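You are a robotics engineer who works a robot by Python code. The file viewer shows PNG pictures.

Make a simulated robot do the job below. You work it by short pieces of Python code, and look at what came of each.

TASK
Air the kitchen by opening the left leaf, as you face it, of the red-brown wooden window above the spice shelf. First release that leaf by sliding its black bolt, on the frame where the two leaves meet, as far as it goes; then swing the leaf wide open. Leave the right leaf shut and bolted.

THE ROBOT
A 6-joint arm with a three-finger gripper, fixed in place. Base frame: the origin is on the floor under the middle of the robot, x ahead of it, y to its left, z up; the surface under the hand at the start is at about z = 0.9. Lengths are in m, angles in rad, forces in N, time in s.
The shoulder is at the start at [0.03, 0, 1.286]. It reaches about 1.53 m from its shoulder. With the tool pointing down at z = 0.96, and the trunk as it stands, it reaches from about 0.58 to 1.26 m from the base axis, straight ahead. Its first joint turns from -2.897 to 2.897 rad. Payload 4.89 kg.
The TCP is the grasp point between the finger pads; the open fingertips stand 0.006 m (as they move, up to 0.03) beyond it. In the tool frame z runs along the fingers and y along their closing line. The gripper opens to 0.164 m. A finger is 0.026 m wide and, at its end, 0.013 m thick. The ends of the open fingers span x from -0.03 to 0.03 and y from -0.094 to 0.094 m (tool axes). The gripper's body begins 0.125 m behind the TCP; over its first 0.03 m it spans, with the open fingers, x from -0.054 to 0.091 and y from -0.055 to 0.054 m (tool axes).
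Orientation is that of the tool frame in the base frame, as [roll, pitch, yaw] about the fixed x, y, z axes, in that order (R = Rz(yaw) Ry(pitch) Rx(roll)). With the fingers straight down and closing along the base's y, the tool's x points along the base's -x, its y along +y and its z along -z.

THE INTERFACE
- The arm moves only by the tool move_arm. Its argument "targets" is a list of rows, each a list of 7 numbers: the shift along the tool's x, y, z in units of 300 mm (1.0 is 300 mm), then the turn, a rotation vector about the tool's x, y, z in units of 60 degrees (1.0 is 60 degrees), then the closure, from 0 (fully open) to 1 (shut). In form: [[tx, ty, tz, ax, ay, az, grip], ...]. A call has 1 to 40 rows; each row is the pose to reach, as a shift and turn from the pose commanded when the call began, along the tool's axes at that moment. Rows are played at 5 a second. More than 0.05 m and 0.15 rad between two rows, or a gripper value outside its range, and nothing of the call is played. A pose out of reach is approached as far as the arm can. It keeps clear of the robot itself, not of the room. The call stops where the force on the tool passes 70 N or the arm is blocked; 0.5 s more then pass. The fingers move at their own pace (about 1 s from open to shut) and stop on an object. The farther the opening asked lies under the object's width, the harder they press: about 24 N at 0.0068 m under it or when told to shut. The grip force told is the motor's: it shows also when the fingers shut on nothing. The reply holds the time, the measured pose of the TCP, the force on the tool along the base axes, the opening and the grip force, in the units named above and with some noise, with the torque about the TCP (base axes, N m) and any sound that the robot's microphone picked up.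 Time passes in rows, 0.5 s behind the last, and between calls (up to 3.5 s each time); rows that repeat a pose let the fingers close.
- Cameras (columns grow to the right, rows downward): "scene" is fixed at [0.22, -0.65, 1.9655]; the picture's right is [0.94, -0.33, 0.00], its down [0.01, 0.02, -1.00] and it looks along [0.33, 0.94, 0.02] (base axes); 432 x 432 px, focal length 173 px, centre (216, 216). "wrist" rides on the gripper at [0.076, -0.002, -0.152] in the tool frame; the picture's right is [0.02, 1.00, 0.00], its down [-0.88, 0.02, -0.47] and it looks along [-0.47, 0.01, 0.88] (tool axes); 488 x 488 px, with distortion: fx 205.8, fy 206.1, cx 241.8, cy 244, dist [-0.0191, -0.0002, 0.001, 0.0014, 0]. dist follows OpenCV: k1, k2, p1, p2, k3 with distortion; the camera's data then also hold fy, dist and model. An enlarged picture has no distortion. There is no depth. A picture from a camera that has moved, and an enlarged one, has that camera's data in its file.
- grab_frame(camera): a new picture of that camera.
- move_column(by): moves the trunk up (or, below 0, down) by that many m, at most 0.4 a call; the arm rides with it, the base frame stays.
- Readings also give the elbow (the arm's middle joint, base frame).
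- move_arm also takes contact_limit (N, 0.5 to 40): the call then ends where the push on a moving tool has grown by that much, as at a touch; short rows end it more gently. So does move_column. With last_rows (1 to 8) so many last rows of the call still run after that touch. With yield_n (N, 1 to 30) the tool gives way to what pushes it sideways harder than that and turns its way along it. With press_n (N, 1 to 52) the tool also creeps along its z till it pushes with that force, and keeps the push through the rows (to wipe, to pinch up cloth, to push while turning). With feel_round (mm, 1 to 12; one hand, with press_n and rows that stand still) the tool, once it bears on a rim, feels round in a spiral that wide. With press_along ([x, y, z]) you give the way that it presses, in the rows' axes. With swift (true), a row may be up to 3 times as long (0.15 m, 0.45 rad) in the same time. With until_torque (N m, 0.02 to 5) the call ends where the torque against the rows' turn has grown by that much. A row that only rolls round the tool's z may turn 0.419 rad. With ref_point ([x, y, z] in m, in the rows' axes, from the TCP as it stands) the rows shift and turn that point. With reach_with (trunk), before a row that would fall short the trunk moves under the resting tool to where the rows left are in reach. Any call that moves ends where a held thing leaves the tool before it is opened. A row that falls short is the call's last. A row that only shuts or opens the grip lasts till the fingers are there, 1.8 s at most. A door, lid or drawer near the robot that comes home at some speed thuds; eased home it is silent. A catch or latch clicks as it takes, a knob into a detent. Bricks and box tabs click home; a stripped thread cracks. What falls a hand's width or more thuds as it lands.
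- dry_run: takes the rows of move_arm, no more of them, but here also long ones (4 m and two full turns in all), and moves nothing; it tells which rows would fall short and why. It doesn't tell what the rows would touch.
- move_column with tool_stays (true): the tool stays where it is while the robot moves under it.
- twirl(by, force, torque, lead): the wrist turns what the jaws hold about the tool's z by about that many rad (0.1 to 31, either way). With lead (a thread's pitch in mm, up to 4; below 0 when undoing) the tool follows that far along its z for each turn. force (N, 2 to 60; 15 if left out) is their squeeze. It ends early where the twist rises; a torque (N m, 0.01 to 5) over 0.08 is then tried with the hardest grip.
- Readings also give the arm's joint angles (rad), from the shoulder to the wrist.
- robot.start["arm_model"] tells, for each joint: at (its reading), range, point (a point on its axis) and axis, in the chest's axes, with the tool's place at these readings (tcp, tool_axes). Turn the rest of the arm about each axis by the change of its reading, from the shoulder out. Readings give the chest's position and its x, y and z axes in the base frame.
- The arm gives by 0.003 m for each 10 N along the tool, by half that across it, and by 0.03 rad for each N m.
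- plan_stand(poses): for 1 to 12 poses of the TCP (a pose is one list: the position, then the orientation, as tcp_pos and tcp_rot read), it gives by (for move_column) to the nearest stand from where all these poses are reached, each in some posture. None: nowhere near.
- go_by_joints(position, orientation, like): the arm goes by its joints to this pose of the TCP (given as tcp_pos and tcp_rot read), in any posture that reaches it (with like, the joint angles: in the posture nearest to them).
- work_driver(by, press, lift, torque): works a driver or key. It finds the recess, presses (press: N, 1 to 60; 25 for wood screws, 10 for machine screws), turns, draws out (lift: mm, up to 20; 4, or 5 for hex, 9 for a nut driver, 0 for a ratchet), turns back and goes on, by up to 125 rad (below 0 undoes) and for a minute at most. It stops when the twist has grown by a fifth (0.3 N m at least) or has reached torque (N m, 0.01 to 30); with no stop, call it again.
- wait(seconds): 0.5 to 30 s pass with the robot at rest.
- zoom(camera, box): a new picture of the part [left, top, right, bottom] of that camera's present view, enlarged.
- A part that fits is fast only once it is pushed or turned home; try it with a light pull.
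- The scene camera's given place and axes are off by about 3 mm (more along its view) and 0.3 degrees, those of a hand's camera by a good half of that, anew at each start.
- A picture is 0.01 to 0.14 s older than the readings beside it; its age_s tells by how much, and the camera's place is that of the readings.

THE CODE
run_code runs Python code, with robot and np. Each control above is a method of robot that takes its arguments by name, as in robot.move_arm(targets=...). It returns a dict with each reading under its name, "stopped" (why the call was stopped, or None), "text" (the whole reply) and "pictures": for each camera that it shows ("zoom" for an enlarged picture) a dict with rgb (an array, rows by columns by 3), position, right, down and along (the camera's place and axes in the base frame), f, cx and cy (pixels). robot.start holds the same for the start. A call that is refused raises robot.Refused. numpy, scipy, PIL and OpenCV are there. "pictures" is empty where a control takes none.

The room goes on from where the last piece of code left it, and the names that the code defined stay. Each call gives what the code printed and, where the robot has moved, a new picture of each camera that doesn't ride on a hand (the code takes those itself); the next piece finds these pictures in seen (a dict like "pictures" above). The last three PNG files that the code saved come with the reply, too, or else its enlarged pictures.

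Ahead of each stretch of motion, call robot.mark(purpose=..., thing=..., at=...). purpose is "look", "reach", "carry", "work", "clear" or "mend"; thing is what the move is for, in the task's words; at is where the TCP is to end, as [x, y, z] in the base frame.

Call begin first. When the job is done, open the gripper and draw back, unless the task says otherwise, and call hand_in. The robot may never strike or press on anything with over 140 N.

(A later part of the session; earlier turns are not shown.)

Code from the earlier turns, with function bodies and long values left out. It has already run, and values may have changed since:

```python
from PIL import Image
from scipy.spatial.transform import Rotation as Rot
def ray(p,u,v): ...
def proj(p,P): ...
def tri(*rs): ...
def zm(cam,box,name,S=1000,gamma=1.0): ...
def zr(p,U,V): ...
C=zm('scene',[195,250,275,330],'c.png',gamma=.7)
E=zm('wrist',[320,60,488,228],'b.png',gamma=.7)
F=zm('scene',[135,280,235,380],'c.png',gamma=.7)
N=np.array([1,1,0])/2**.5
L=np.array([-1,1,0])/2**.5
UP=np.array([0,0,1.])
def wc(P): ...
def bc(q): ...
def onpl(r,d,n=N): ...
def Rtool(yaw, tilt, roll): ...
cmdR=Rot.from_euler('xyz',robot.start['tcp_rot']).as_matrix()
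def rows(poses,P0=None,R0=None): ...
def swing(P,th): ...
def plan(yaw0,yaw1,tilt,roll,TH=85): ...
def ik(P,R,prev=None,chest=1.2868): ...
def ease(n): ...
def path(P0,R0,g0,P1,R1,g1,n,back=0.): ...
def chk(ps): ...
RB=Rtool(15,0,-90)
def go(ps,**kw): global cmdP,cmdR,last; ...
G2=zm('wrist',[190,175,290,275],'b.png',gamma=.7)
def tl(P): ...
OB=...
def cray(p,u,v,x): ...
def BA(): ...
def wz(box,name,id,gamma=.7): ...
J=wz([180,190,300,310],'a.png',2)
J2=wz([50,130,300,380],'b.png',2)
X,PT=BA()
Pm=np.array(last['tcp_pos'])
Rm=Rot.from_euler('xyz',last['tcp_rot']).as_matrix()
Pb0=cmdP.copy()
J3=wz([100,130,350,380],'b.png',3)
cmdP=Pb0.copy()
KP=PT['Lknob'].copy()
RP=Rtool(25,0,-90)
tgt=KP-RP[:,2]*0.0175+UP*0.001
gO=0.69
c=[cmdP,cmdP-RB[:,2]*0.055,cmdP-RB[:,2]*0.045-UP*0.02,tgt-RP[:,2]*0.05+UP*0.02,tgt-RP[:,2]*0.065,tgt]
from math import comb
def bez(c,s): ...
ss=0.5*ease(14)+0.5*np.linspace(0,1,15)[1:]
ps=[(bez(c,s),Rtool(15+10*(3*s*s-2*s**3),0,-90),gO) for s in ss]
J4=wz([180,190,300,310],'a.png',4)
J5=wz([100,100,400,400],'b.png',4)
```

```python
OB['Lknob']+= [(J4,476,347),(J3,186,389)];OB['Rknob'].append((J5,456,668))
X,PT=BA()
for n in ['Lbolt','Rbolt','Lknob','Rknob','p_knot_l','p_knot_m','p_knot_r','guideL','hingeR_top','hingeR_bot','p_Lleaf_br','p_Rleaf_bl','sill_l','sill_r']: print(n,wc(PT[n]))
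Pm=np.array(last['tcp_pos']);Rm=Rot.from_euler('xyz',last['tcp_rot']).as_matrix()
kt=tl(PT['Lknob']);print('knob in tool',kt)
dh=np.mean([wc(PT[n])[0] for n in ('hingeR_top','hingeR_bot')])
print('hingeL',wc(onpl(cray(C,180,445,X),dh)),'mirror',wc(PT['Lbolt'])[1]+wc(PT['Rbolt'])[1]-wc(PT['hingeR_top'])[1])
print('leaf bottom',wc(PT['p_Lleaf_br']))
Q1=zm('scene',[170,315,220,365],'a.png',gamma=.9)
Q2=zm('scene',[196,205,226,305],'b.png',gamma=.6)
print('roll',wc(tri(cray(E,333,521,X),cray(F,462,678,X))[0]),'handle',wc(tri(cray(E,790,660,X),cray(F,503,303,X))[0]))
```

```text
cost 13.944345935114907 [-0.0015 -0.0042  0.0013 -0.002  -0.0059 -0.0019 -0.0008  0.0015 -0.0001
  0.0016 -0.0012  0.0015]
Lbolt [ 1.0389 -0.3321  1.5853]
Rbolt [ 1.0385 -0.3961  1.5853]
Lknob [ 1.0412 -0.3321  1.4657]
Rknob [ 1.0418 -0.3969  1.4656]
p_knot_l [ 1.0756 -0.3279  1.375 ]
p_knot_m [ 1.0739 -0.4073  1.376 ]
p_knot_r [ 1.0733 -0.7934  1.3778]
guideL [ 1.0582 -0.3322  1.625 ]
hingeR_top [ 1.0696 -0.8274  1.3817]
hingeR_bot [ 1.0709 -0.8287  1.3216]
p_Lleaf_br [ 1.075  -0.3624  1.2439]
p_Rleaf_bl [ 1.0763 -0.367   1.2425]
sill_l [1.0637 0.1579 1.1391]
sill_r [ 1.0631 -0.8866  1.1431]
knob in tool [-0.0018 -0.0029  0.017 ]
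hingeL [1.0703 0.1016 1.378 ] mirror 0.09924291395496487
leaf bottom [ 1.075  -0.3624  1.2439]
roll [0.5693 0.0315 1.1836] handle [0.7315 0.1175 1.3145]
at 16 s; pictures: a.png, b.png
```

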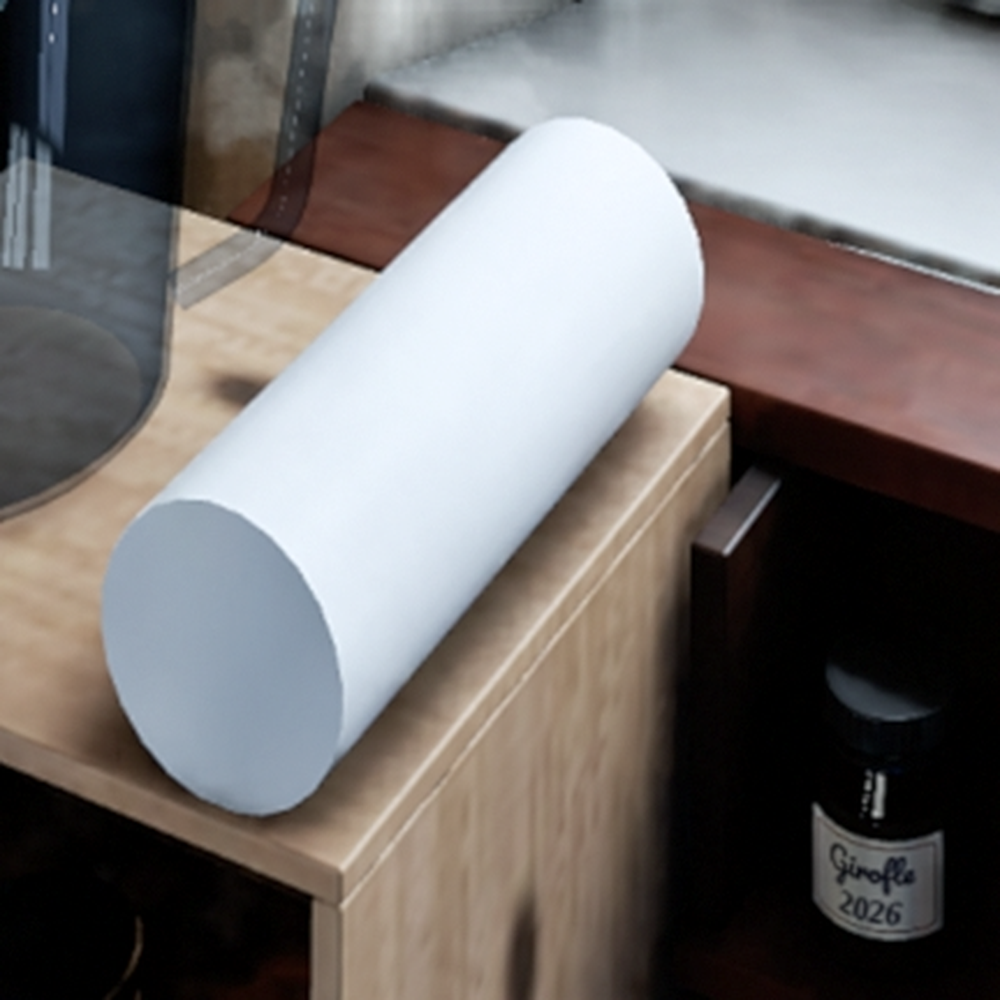

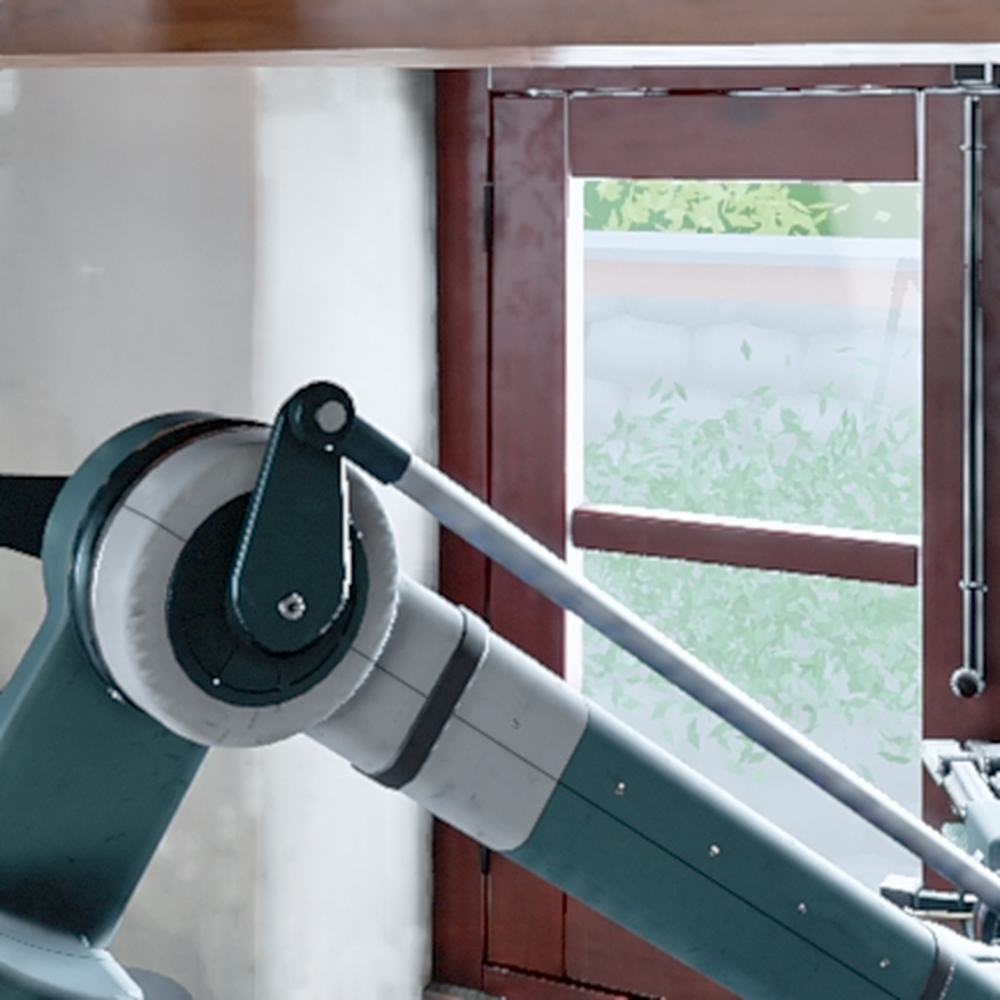

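```python
H=bc([1.071,0.1005,0])
print('roll top',wc(onpl(cray(Q1,222,507,X),0.5693)))
t2=cmdP-UP*0.003-RP[:,0]*0.0015
robot.mark(purpose='reach',thing="left leaf's pull knob",at=list(map(float,t2)))
r=go([(t2,cmdR,0.76),(t2,cmdR,1.0)])
K0p=cmdP+cmdR[:,2]*0.017
TH=85
def arc(th):
    R=Rtool(25-58*th/TH,0,-90)
    return (swing(K0p,th)-R[:,2]*0.017,R,1.0)
ps1=[arc(60*s) for s in ease(26)];ps2=[arc(60+25*s) for s in ease(14)]
print(chk(ps1+ps2));print(robot.dry_run(targets=rows(ps1+ps2))['text'])
q=ik(cmdP,cmdR)
for P,R,g in (ps1+ps2)[::3]:
    q=ik(P,R,q);print(np.degrees(q).round(0),wc(P).round(3),wc(P-R[:,2]*.297).round(3))
J6=wz([180,190,300,310],'a.png',5)
```

```text
roll top [0.5693 0.0324 1.2281]
time: 17.2
tcp_pos: [0.9642, 0.4855, 1.4653]
tcp_rot: [1.572, 0.0, 2.791]
ft_force: [-0.7, -0.2, -0.3]
moment: [-0.18, -0.05, 0.05]
width: 0.0253
gripper_force: 23.8
joint angles: [-0.244, 0.56, 0.0, 2.201, 1.569, 0.976, 0.0]
elbow: [0.3344, 0.0767, 1.7868]
joints allow a turn about the tool's z of: [2.967, -2.967]
trunk travel left (down, up): [-0.333, 0.057]
chest position: [0.0003, 0.0005, 1.2868]
chest axes: [[1.0, 0.0, -0.0001], [0.0, 1.0, -0.0001], [0.0001, 0.0001, 1.0]]
tcp wc [ 1.0251 -0.3385  1.4653] cmd [ 1.0252 -0.3406  1.4644] rot err [-0.0011  0.0004 -0.0015] F wc [-0.6364  0.3536 -0.3   ]
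[np.float64(0.02666897644836827), 0.04114320829542672]
every row is in reach
[-14.  32. 126.  90.  56.   0.] [ 1.023 -0.34   1.464] [ 0.754 -0.465  1.464]
[-14.  29. 128.  90.  54.   0.] [ 0.996 -0.337  1.464] [ 0.721 -0.45   1.464]
[-13.  24. 132.  90.  49.   0.] [ 0.944 -0.325  1.464] [ 0.661 -0.416  1.464]
[-14.  17. 135.  90.  42.   0.] [ 0.879 -0.301  1.464] [ 0.588 -0.36   1.464]
[-17.   9. 138.  90.  33.   0.] [ 0.811 -0.261  1.464] [ 0.515 -0.285  1.464]
[-23.   1. 139.  90.  20.   0.] [ 0.751 -0.211  1.464] [ 0.454 -0.198  1.464]
[-32.  -6. 139.  90.   4.   0.] [ 0.705 -0.157  1.464] [ 0.412 -0.112  1.464]
[-42. -10. 138.  90. -10.  -0.] [ 0.677 -0.112  1.464] [ 0.388 -0.043  1.464]
[-47. -11. 138.  90. -18.  -0.] [ 0.665 -0.087  1.464] [ 0.379 -0.007  1.464]
[-50. -11. 138.  90. -22.  -0.] [ 0.659 -0.076  1.464] [0.375 0.011 1.464]
[-60. -11. 138.  90. -36.  -0.] [ 0.643 -0.033  1.464] [0.366 0.073 1.464]
[-73.  -7. 139.  90. -54.   0.] [0.629 0.026 1.464] [0.362 0.158 1.464]
[-81.  -3. 139.  90. -67.  -0.] [0.622 0.079 1.464] [0.368 0.232 1.464]
[-84.  -0. 139.  90. -72.   0.] [0.622 0.102 1.464] [0.373 0.264 1.464]
at 17 s; pictures: scene, a.png
```

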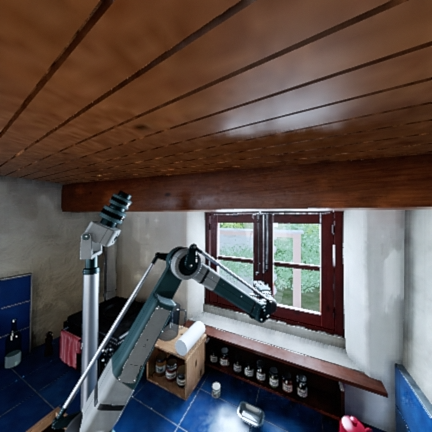

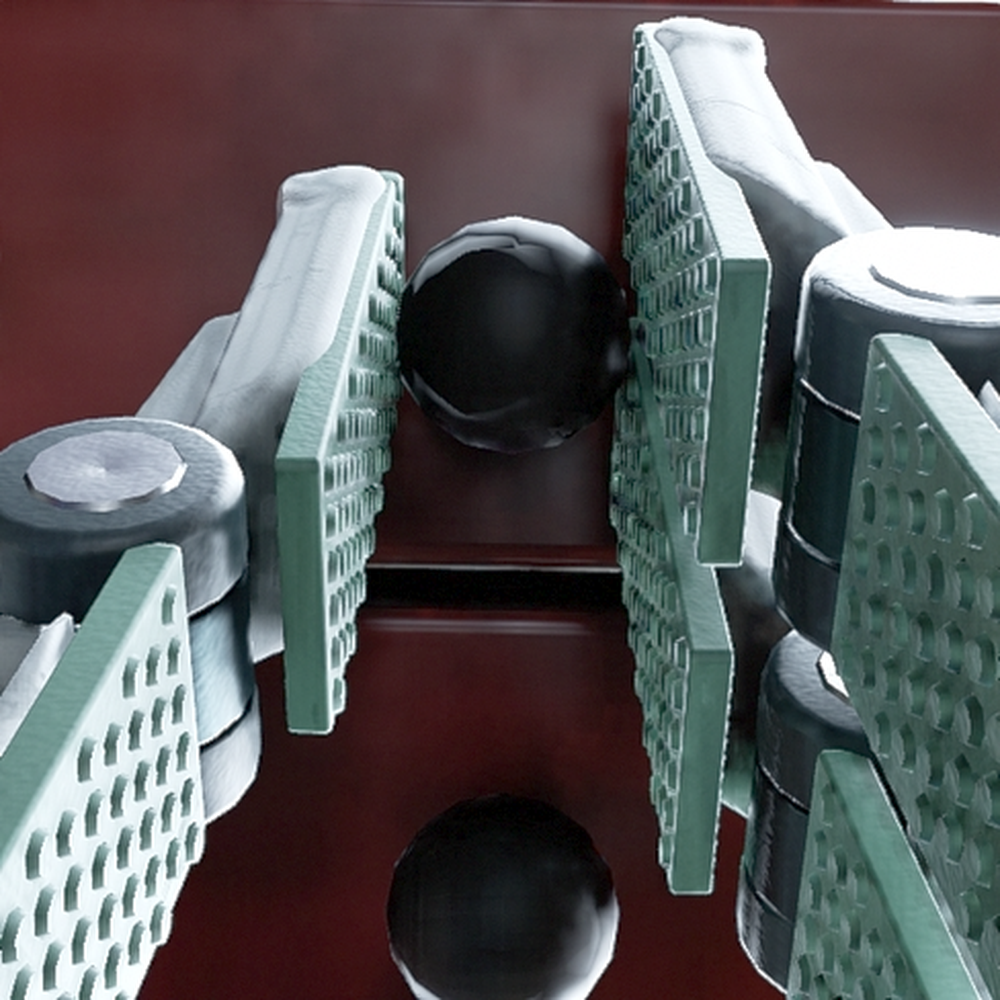

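```python
cmdP=cmdP+L*0.0015+N*0.0004
K0p=cmdP+cmdR[:,2]*0.017
ps1=[arc(60*s) for s in ease(26)]
robot.mark(purpose='work',thing="left leaf of the window",at=list(map(float,arc(85)[0])))
r=go(ps1)
J7=wz([180,190,300,310],'a.png',6)
W2=robot.grab_frame(camera='wrist')['pictures']['wrist'];W2['k']=2
Image.fromarray(W2['rgb']).resize((976,976),Image.LANCZOS).save('w.png')
S2=zm('scene',[130,190,330,390],'b.png',gamma=.7)
```

```text
time: 22.7
tcp_pos: [0.5296, 0.4076, 1.4648]
tcp_rot: [1.559, 0.0, 2.075]
ft_force: [-2.1, -5.3, 8.8]
moment: [0.07, -0.14, 0.0]
width: 0.0253
gripper_force: 23.8
joint angles: [-0.834, -0.185, 0.0, 2.409, 1.541, -0.33, 0.028]
elbow: [-0.0422, -0.0806, 1.8677]
joints allow a turn about the tool's z of: [2.967, -2.967]
trunk travel left (down, up): [-0.333, 0.057]
chest position: [0.0003, -0.0012, 1.285]
chest axes: [[1.0, 0.0, 0.0002], [0.0, 1.0, 0.0006], [-0.0002, -0.0006, 1.0]]
tcp wc [ 0.6627 -0.0863  1.4648] cmd [ 0.6652 -0.085   1.4644] rot err [ 0.0057 -0.0103 -0.003 ] F wc [-5.2326 -2.2627  8.8   ]
at 23 s; pictures: scene, a.png, w.png, b.png
```

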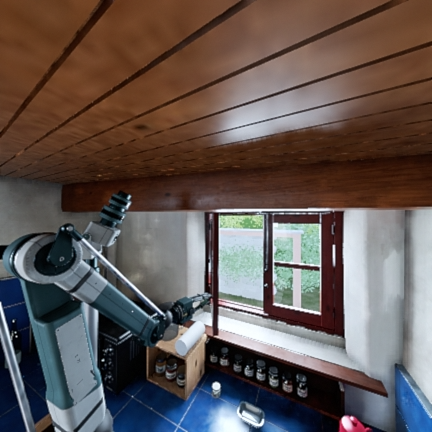

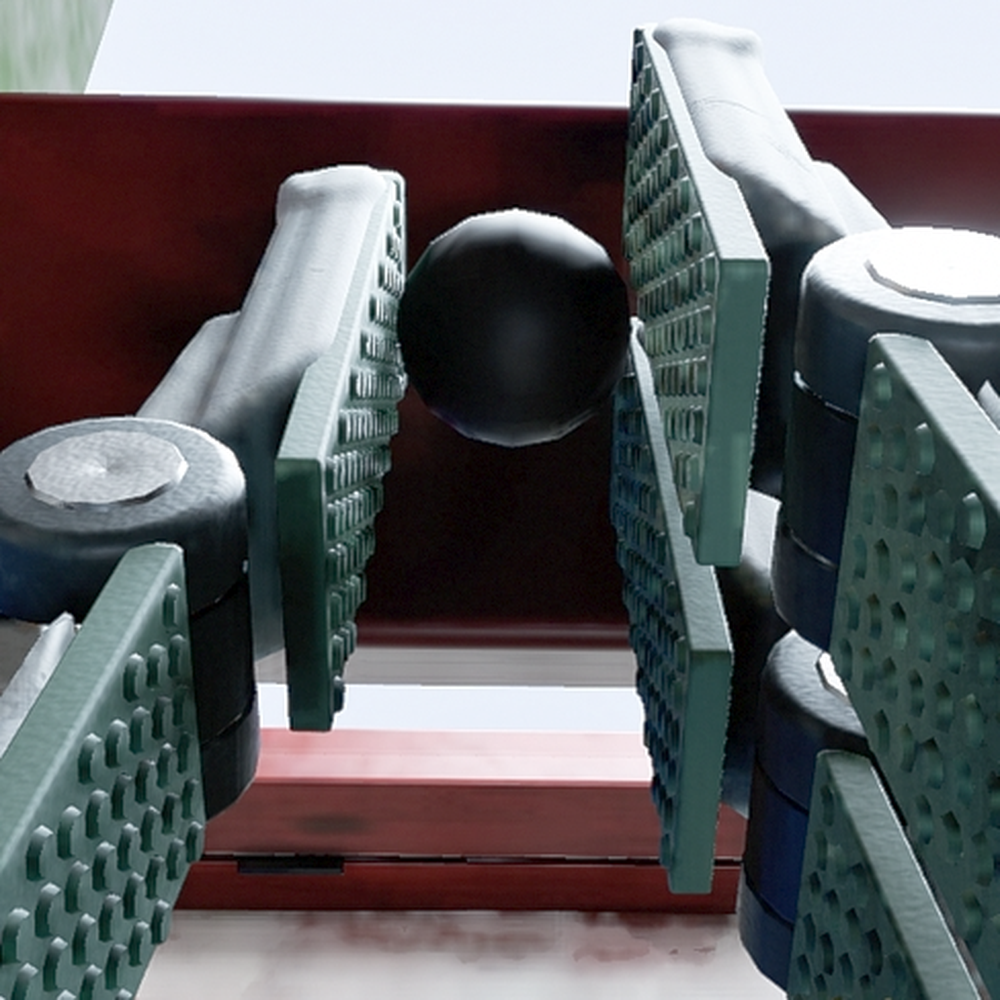

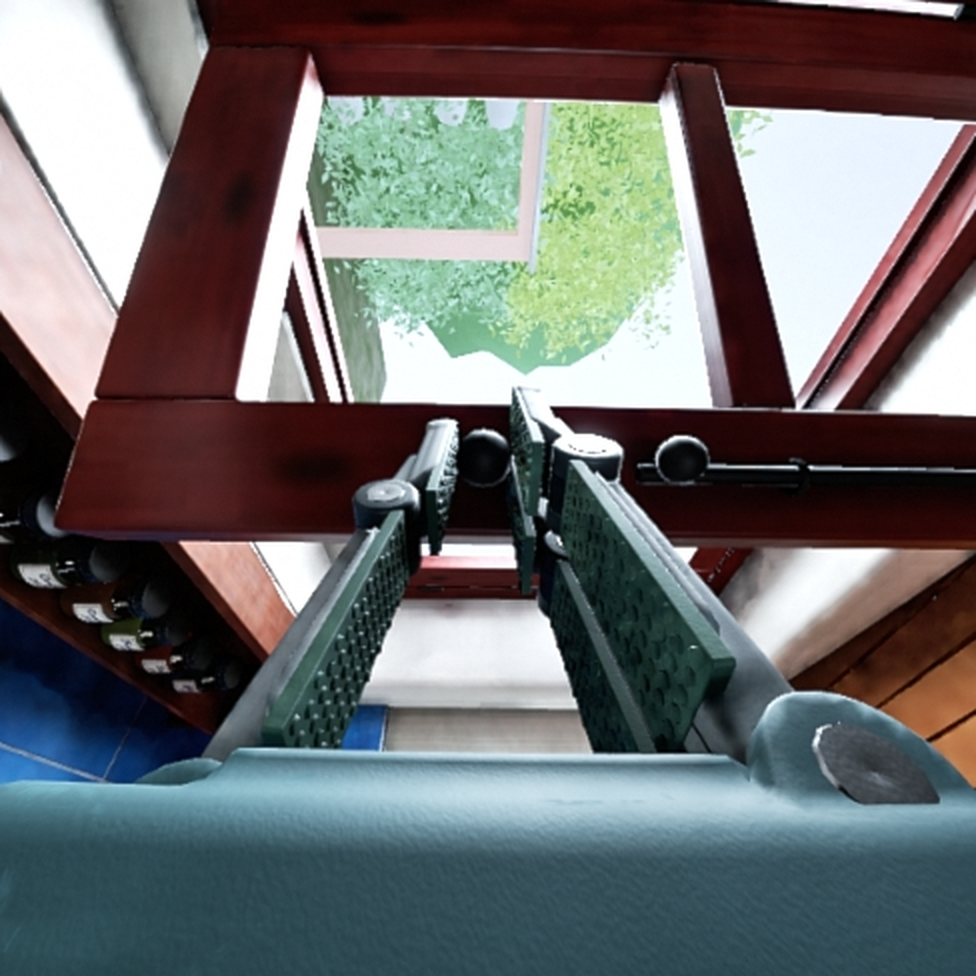

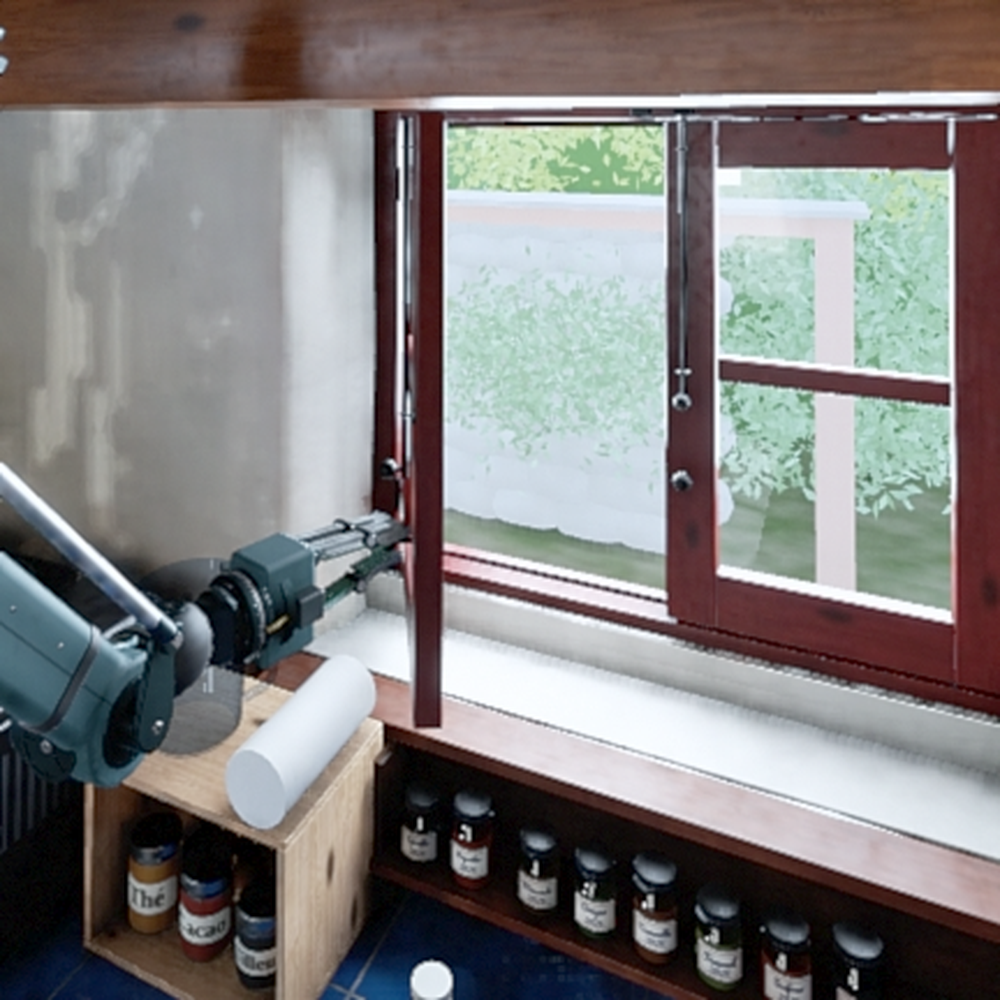

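```python
cor=swing(PT['p_Lleaf_br'],60);print(wc(cor),wc(onpl(cray(S2,414,727,X),cor@N)))
def arc2(s,TH2,y1):
    th=60+(TH2-60)*s;y0=25-58*60/85
    R=Rtool(y0+(y1-y0)*s,0,-90);K=swing(K0p,th);u=K-H;u[2]=0;u/=np.linalg.norm(u)
    w_=min(1,s*4)
    return (K-R[:,2]*0.017+u*(0.002*w_+0.001*s)+UP*0.003*w_,R,1.0)
for TH2,y1 in [(85,-28),(87,-28),(87,-26),(88,-26),(87,-30)]:
    ps2=[arc2(s,TH2,y1) for s in ease(14)]
    Pe=ps2[-1][0]
    ret=[(Pe+bc([-0.025,0.003,0]),Rtool(y1+4,0,-90),.6),(Pe+bc([-0.06,-0.005,0]),Rtool(y1+8,0,-90),.6),(Pe+bc([-0.10,-0.05,0.02]),Rtool(y1+12,0,-90),.3),(Pe+bc([-0.15,-0.15,0.06]),Rtool(y1+12,0,-90),0)]
    print(TH2,y1,wc(Pe),np.degrees(ik(*ps2[-1][:2])).round(0),robot.dry_run(targets=rows(ps2+ret))['text'])
    print([np.degrees(ik(*p[:2],q)).round(0) for p in ret])
```

```text
[ 0.6721 -0.1344  1.2439] [ 0.6721 -0.1322  1.2447]
85 -28 [0.6196 0.1006 1.4674] [-83.  -3. 139. -90.  66. 180.] would fall short: row 16 (row 16: the arm would meet the robot's body; short by 0.015 m and 0.035 rad; another posture of the arm reaches the last pose; with reach_with the robot looks for a place from which the rows are in reach)
[array([-84.,  -7., 138.,  90., -63.,  -0.]), array([-85., -14., 136.,  90., -60.,  -0.]), array([-81., -28., 126.,  90., -52.,  -0.]), array([-63., -51., 104.,  90., -34.,  -0.])]
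87 -28 [0.6196 0.1159 1.4674] [-84.  -2. 139. -90.  67. 180.] would fall short: row 16, 17, 18 (row 16: the arm would meet the robot's body; short by 0.03 m and 0.052 rad; another posture of the arm reaches the last pose; with reach_with the robot looks for a place from which the rows are in reach)
[array([-86.,  -6., 138.,  90., -65.,   0.]), array([-87., -12., 137.,  90., -62.,   0.]), array([-83., -27., 127.,  90., -54.,  -0.]), array([-68., -50., 105.,  90., -39.,  -0.])]
87 -26 [0.6193 0.1153 1.4674] [-84.  -3. 139. -90.  65. 180.] would fall short: row 16, 17, 18 (row 16: the arm would meet the robot's body; short by 0.027 m and 0.052 rad; another posture of the arm reaches the last pose; with reach_with the robot looks for a place from which the rows are in reach)
[array([-85.,  -7., 138.,  90., -62.,   0.]), array([-86., -14., 136.,  90., -59.,   0.]), array([-82., -28., 126.,  90., -51.,   0.]), array([-65., -51., 104.,  90., -34.,  -0.])]
88 -26 [0.6195 0.123  1.4674] [-85.  -3. 139. -90.  66. 180.] would fall short: row 16, 17, 18 (row 16: the arm would meet the robot's body; short by 0.033 m and 0.07 rad; another posture of the arm reaches the last pose; with reach_with the robot looks for a place from which the rows are in reach)
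[array([-86.,  -7., 138.,  90., -63.,  -0.]), array([-87., -13., 137.,  90., -60.,   0.]), array([-83., -27., 127.,  90., -52.,   0.]), array([-67., -50., 105.,  90., -36.,  -0.])]
87 -30 [0.6199 0.1164 1.4674] [-85.  -1. 139. -90.  70. 180.] would fall short: row 15, 16, 17, 18 (row 15: the arm would meet the robot's body; short by 0.007 m and 0.017 rad; another posture of the arm reaches the last pose; with reach_with the robot looks for a place from which the rows are in reach)
[array([-86.,  -5., 138.,  90., -67.,  -0.]), array([-88., -11., 137.,  90., -65.,   0.]), array([-85., -25., 128.,  90., -58.,   0.]), array([-71., -48., 107.,  90., -44.,  -0.])]
at 23 s; pictures: scene
```

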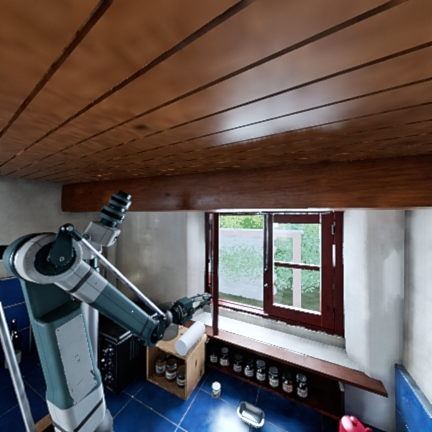

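```python
ps2=[arc2(s,86,-27) for s in ease(16)]
d=robot.dry_run(targets=rows(ps2))['text'];print(d)
if d.startswith('every'):
    robot.mark(purpose='work',thing="left leaf of the window",at=list(map(float,ps2[-1][0])))
    r=go(ps2)
    J8=wz([180,190,300,310],'a.png',7)
    W3=robot.grab_frame(camera='wrist')['pictures']['wrist'];W3['k']=2
    Image.fromarray(W3['rgb']).resize((976,976),Image.LANCZOS).save('w.png')
    S3=zm('scene',[130,190,330,390],'b.png',gamma=.7)
```

```text
every row is in reach
time: 26.3
tcp_pos: [0.3603, 0.5129, 1.4659]
tcp_rot: [1.568, 0.008, 1.872]
ft_force: [-2.2, -3.9, -4.7]
moment: [-0.14, -0.16, -0.22]
width: 0.0253
gripper_force: 22.9
joint angles: [-1.459, -0.054, 0.0, 2.426, 1.569, -1.157, -0.007]
elbow: [0.0241, -0.0324, 1.8771]
joints allow a turn about the tool's z of: [2.967, -2.967]
trunk travel left (down, up): [-0.333, 0.057]
chest position: [0.0009, 0.0003, 1.2856]
chest axes: [[1.0, 0.0, 0.0], [0.0, 1.0, -0.0001], [0.0, 0.0001, 1.0]]
tcp wc [0.6174 0.1079 1.4659] cmd [0.6194 0.108  1.4674] rot err [-0.0068 -0.0051 -0.0129] F wc [-4.3134 -1.2021 -4.7   ]
at 26 s; pictures: scene, a.png, w.png, b.png
```

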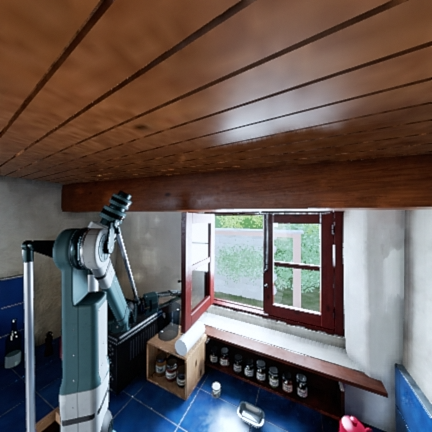

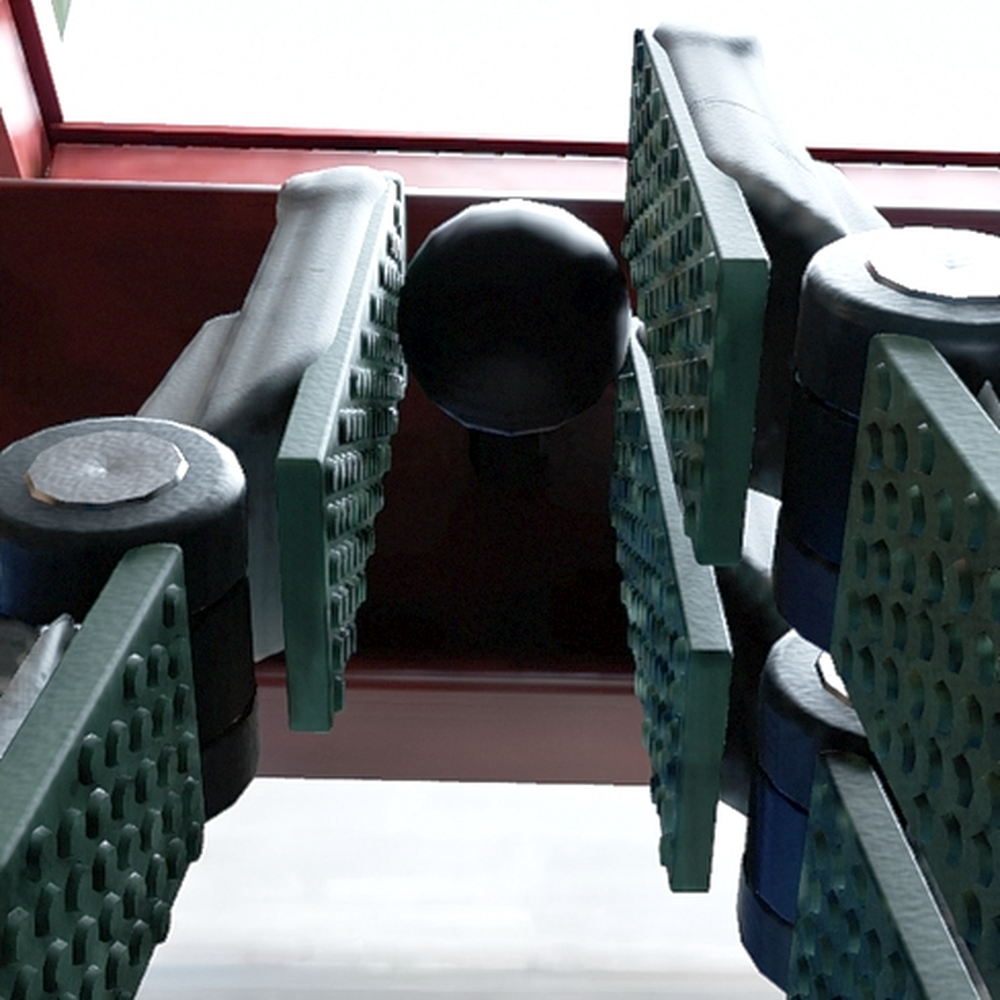

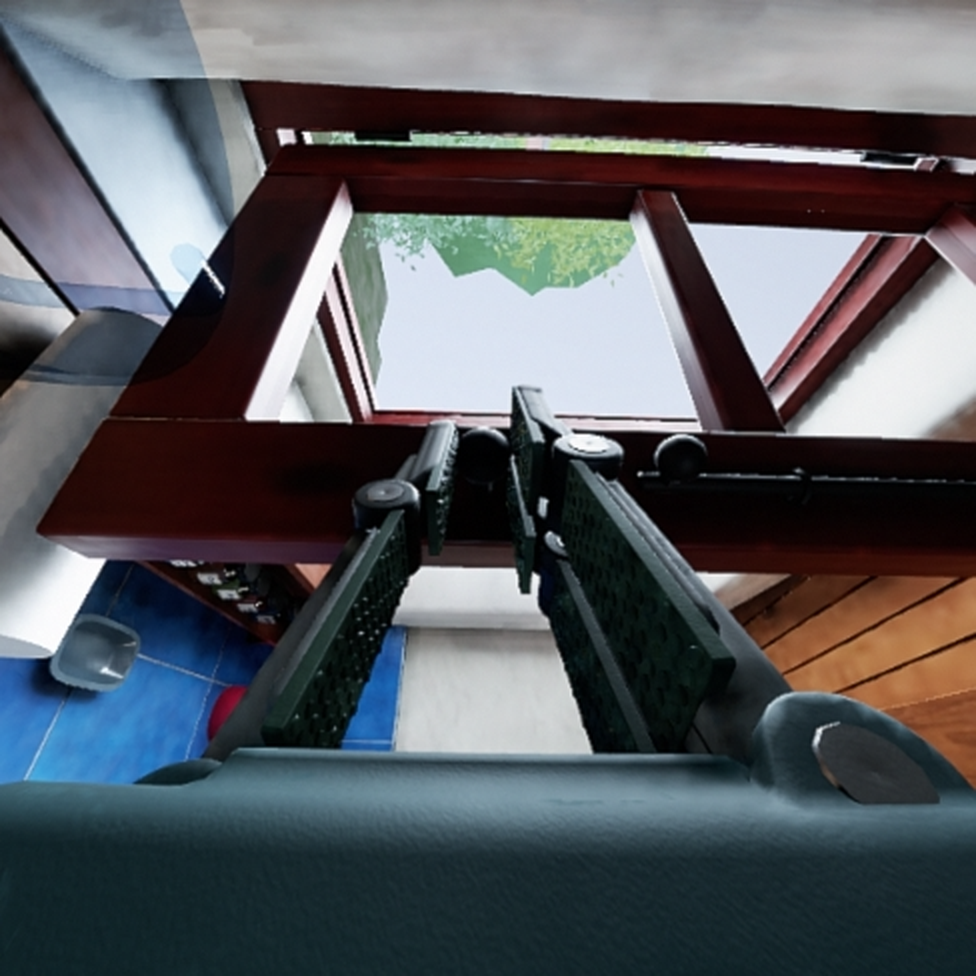

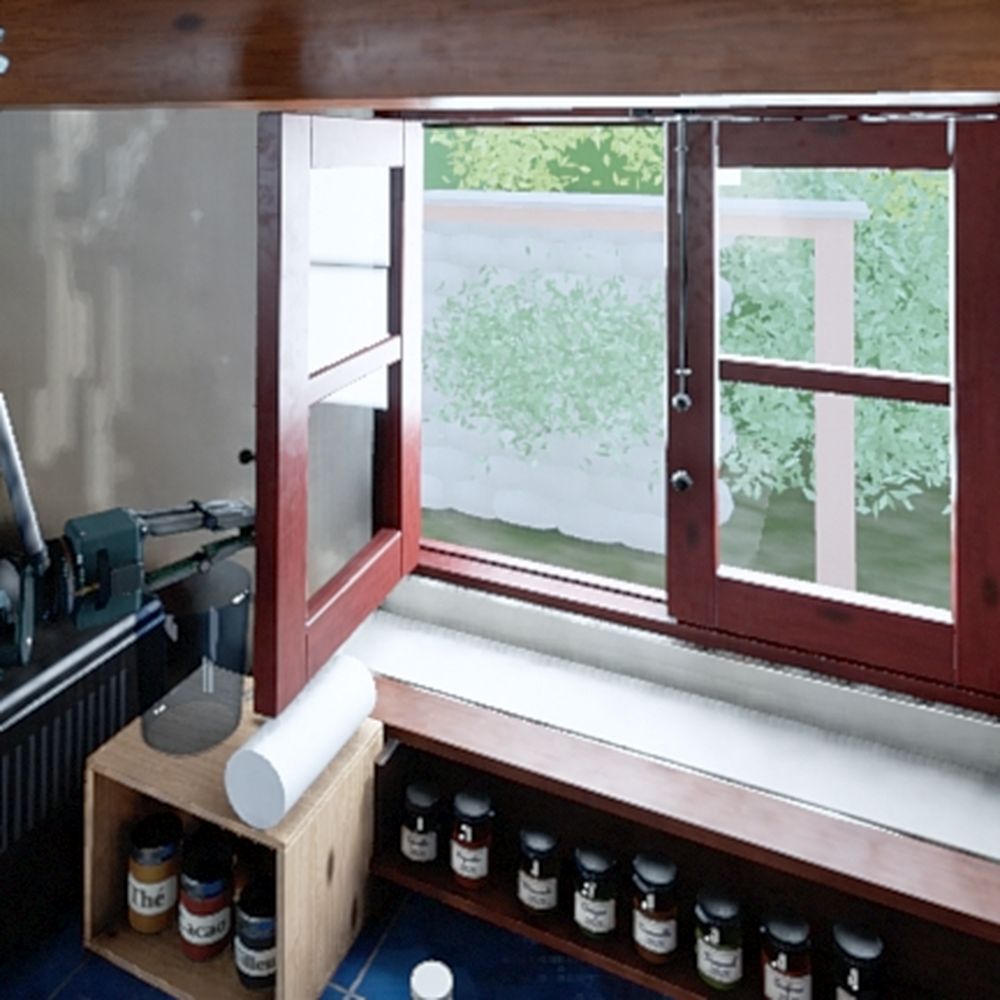

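```python
from scipy.interpolate import PchipInterpolator
e=wc(cmdP)
wp=np.array([[e[0],e[1],e[2],-27,.69],
 [e[0]-.02,e[1]+.002,e[2],-18,.69],
 [e[0]-.05,e[1]+.000,e[2],-8,.69],
 [e[0]-.08,e[1]-.02,e[2],-5,.6],
 [0.527,0.02,e[2],-12,.4],
 [0.52,-0.07,e[2],-22,.15],
 [0.495,-0.18,e[2],-32,0.]])
tt=np.array([0,1,2,3,4,5,6])/6
f=PchipInterpolator(tt,wp)
sv=0.6*ease(18)+0.4*np.linspace(0,1,19)[1:]
ret=[(bc(v[:3]),Rtool(v[3],0,-90),float(np.clip(v[4],0,1))) for v in f(sv)]
leaf=np.array([swing(bc([n_,l_,0]),86)[:2] for n_ in np.linspace(1.075,1.123,13) for l_ in np.linspace(-0.3625,0.1,150)])
def clr(P,R):
    hp=[(x,z_) for x in(-.03,-.015,0,.015,.03) for z_ in np.linspace(-.125,.029,40)]+[(x,z_) for x in np.linspace(-.06,.11,12) for z_ in np.linspace(-.3,-.125,8)]
    Q=np.array([(P+R[:,0]*x+R[:,2]*z_)[:2] for x,z_ in hp])
    return np.linalg.norm(Q[:,None]-leaf[None],axis=2).min()
q=np.radians([-84,-3,139,90,-66,0]);print('now',clr(cmdP,cmdR))
for P,R,g in ret:
    q=ik(P,R,q);print(np.degrees(q).round(0),wc(P).round(3),round(clr(P,R),3),round(g,2))
print(chk(ret),robot.dry_run(targets=rows(ret))['text'])
```

```text
now 0.0024371447690542214
[-83.  -4. 139.  90. -64.   0.] [0.617 0.109 1.467] 0.003 0.69
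[-83.  -6. 138.  90. -62.   0.] [0.613 0.109 1.467] 0.005 0.69
[-83.  -7. 138.  90. -59.   0.] [0.607 0.11  1.467] 0.006 0.69
[-82. -10. 138.  90. -55.   0.] [0.6   0.11  1.467] 0.008 0.69
[-81. -13. 137.  90. -50.   0.] [0.59  0.11  1.467] 0.009 0.69
[-79. -16. 135.  90. -44.   0.] [0.578 0.109 1.467] 0.013 0.69
[-79. -19. 134.  90. -41.   0.] [0.565 0.107 1.467] 0.022 0.69
[-78. -23. 132.  90. -38.   0.] [0.551 0.1   1.467] 0.033 0.65
[-76. -26. 130.  90. -36.   0.] [0.539 0.088 1.467] 0.043 0.6
[-74. -28. 129.  90. -36.   0.] [0.533 0.065 1.467] 0.047 0.53
[-72. -29. 128.  90. -37.   0.] [0.528 0.031 1.467] 0.048 0.43
[-68. -31. 127.  90. -38.   0.] [ 0.525 -0.002  1.467] 0.052 0.33
[-65. -31. 127.  90. -38.   0.] [ 0.523 -0.037  1.467] 0.063 0.23
[-60. -31. 127.  90. -38.   0.] [ 0.52  -0.071  1.467] 0.089 0.15
[-56. -32. 126.  90. -36.   0.] [ 0.514 -0.104  1.467] 0.121 0.09
[-52. -33. 126.  90. -35.   0.] [ 0.507 -0.135  1.467] 0.153 0.05
[-48. -33. 125.  90. -33.   0.] [ 0.5   -0.16   1.467] 0.166 0.02
[-45. -33. 125.  90. -32.   0.] [ 0.495 -0.18   1.467] 0.17 0.0
[np.float64(0.03491360054095112), 0.07466823713599277] every row is in reach
at 26 s; pictures: scene
```

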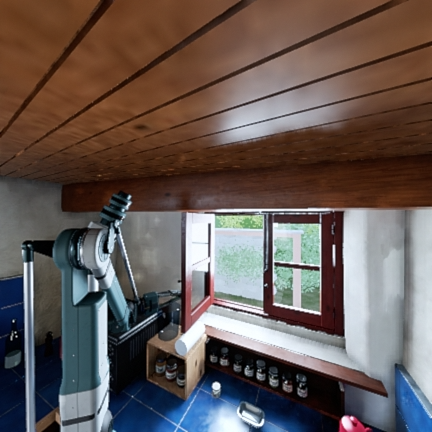

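```python
wp[3,0]=0.545;wp[4,0]=0.538;wp[5,0]=0.54;wp[6,:2]=[0.55,-0.2];wp[6,3]=-26
f=PchipInterpolator(tt,wp)
sv=0.8*ease(18)+0.2*np.linspace(0,1,19)[1:]
ret=[(bc(v[:3]),Rtool(v[3],0,-90),float(np.clip(v[4],0,1))) for v in f(sv)]
print([round(clr(P,R),3) for P,R,g in ret],min(np.degrees(ik(P,R)[1]) for P,R,g in ret),chk(ret))
d=robot.dry_run(targets=rows(ret))['text'];print(d)
if d.startswith('every'):
    robot.mark(purpose='clear',thing="left leaf of the window",at=list(map(float,ret[-1][0])))
    r=go([(cmdP,cmdR,0.69)])
    r=go(ret)
    W4=robot.grab_frame(camera='wrist')['pictures']['wrist'];W4['k']=2
    Image.fromarray(W4['rgb']).resize((976,976),Image.LANCZOS).save('w.png')
    S4=zm('scene',[130,190,330,390],'b.png',gamma=.7)
    K2=zm('scene',[245,202,281,238],'a.png',gamma=.6)
```

```text
[np.float64(0.003), np.float64(0.004), np.float64(0.006), np.float64(0.007), np.float64(0.009), np.float64(0.012), np.float64(0.02), np.float64(0.03), np.float64(0.037), np.float64(0.039), np.float64(0.038), np.float64(0.039), np.float64(0.057), np.float64(0.09), np.float64(0.125), np.float64(0.134), np.float64(0.137), np.float64(0.142)] -27.870965003256043 [np.float64(0.03841806157212227), 0.08114253637920653]
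every row is in reach
time: 27.4
tcp_pos: [0.3601, 0.5131, 1.4658]
tcp_rot: [1.568, 0.009, 1.872]
ft_force: [-0.1, 0.1, 0.0]
mean force: [-0.07, 0.2, -0.28]
moment: [0.01, 0.0, 0.04]
width: 0.0502
gripper_force: 0.1
joint angles: [-1.461, -0.052, 0.0, 2.428, 1.569, -1.159, -0.009]
elbow: [0.0283, -0.0314, 1.8767]
joints allow a turn about the tool's z of: [2.967, -2.967]
trunk travel left (down, up): [-0.333, 0.057]
chest position: [0.0009, 0.0002, 1.2856]
chest axes: [[1.0, 0.0, 0.0], [0.0, 1.0, 0.0], [0.0, 0.0, 1.0]]
tcp wc [0.6174 0.1082 1.4658] cmd [0.6194 0.108  1.4674] rot err [-0.0077 -0.0054 -0.0129] F wc [0.     0.1414 0.    ]
time: 31.6
tcp_pos: [0.531, 0.2467, 1.4685]
tcp_rot: [1.567, 0.001, 1.904]
ft_force: [0.4, 1.3, -0.9]
moment: [-0.02, 0.02, 0.01]
width: 0.1615
gripper_force: 0.0
joint angles: [-0.599, -0.435, 0.0, 2.279, 1.56, -0.265, 0.01]
elbow: [-0.1769, -0.1408, 1.8223]
joints allow a turn about the tool's z of: [2.967, -2.967]
trunk travel left (down, up): [-0.333, 0.057]
chest position: [0.001, 0.0003, 1.2856]
chest axes: [[1.0, 0.0, -0.0001], [0.0, 1.0, -0.0001], [0.0001, 0.0001, 1.0]]
tcp wc [ 0.5499 -0.201   1.4685] cmd [ 0.55   -0.2     1.4674] rot err [ 0.0003 -0.0039  0.0016] F wc [ 1.2021  0.6364 -0.9   ]
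at 32 s; pictures: scene, w.png, b.png, a.png
```

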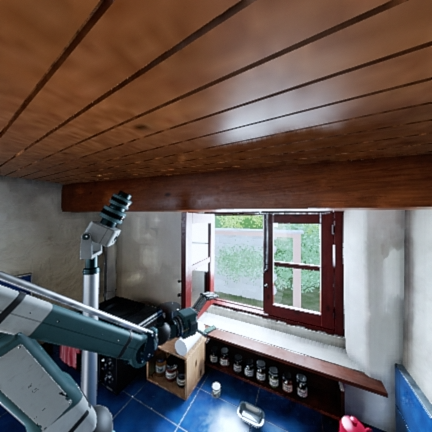

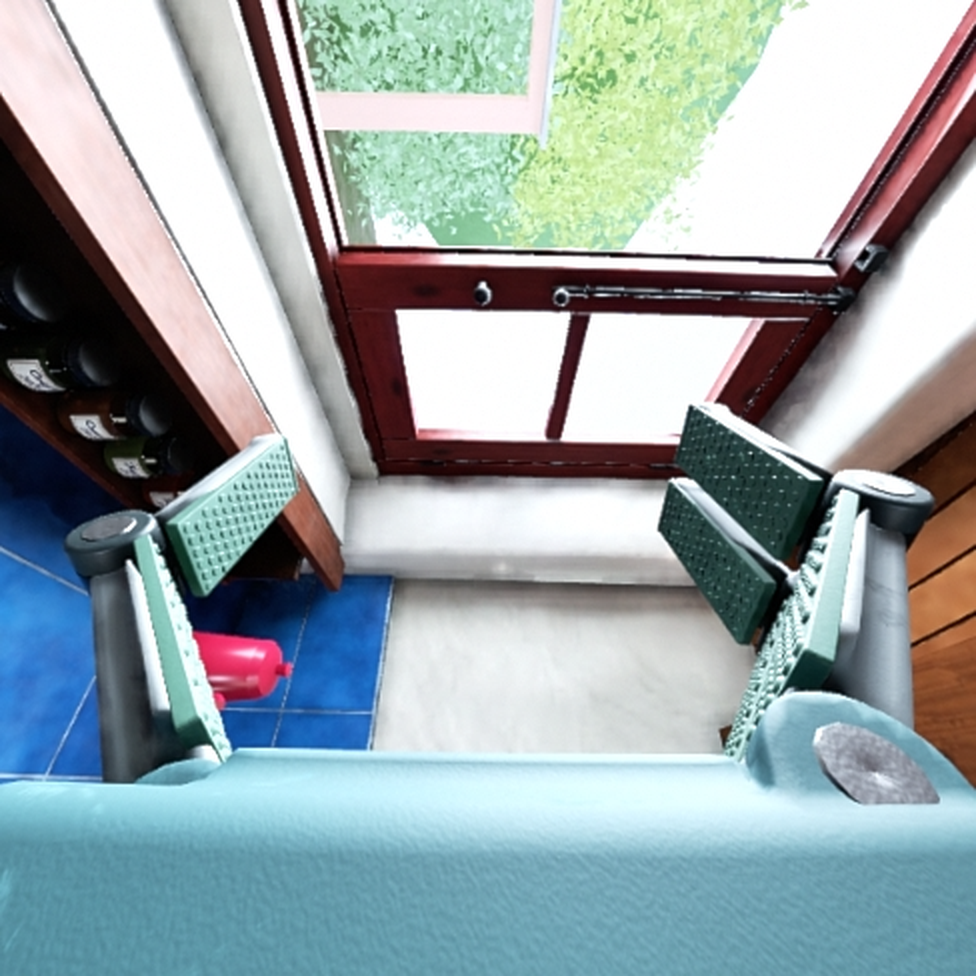

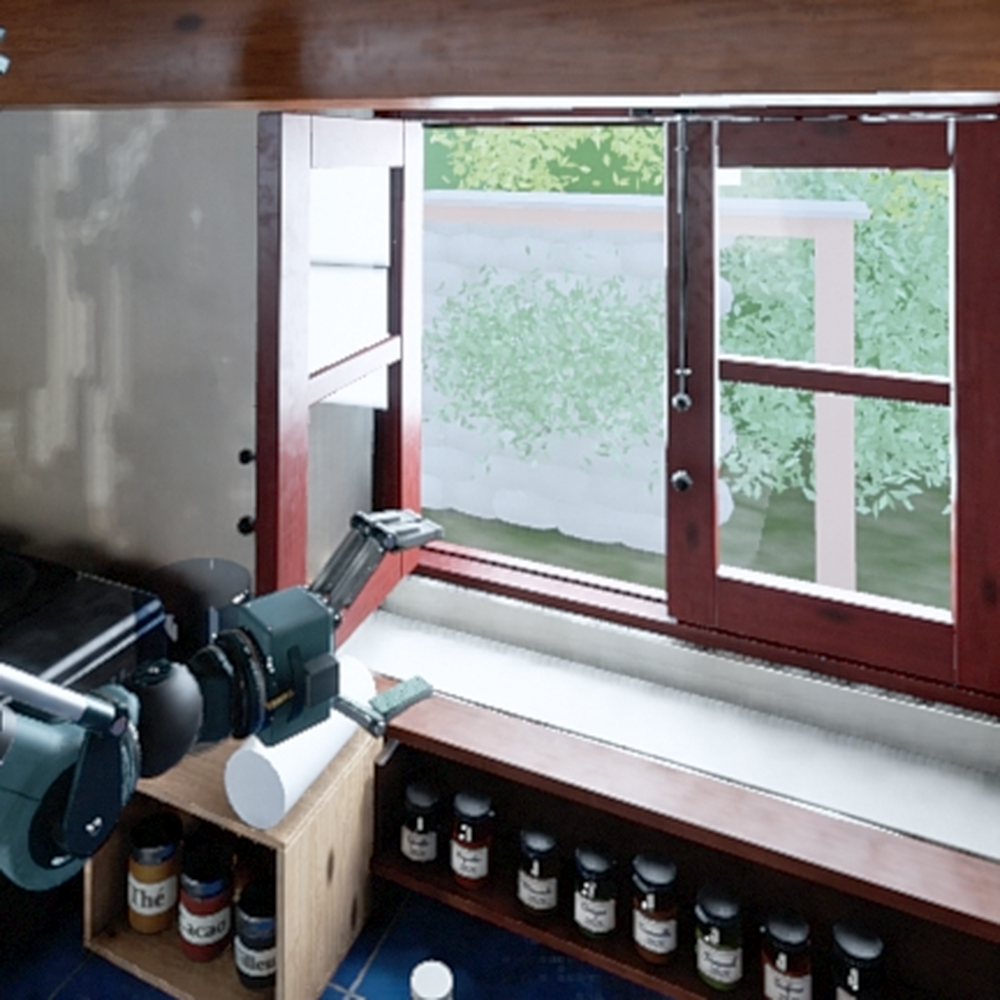

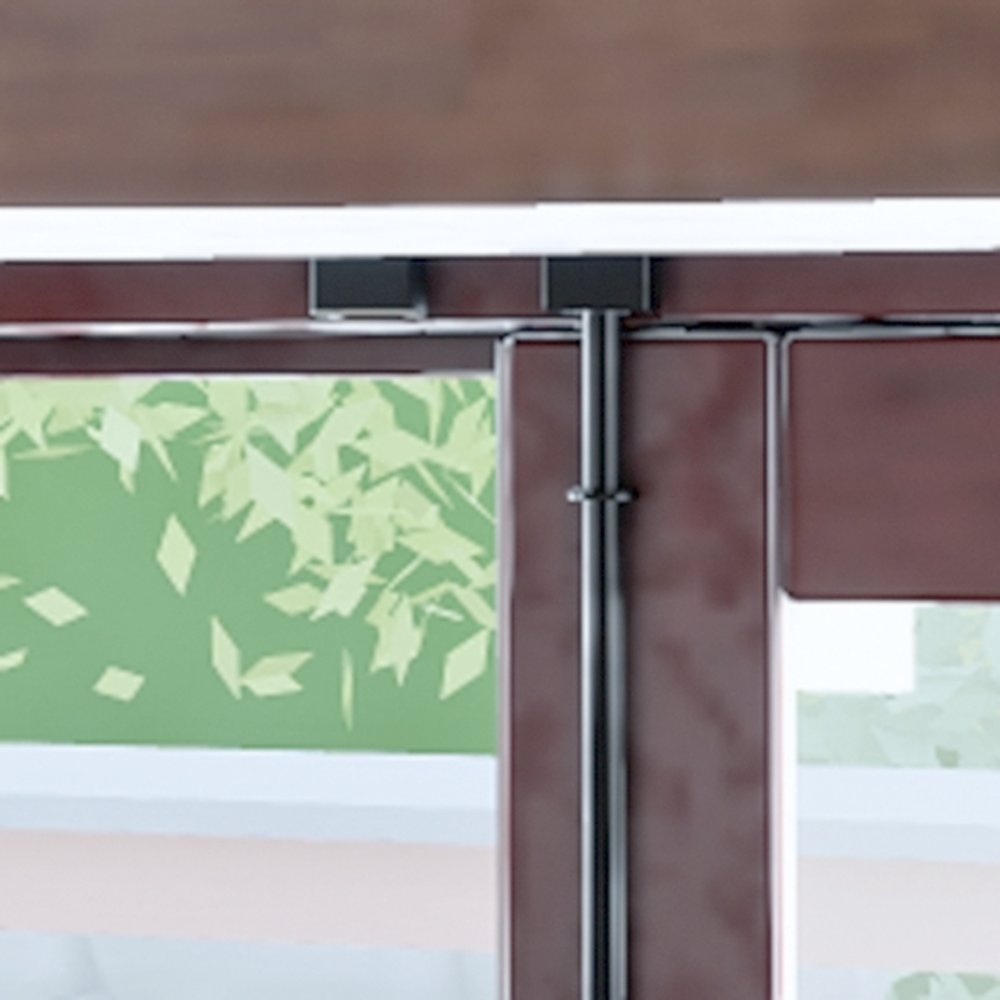

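Request:
hand_in()

```text
Handed in.
```

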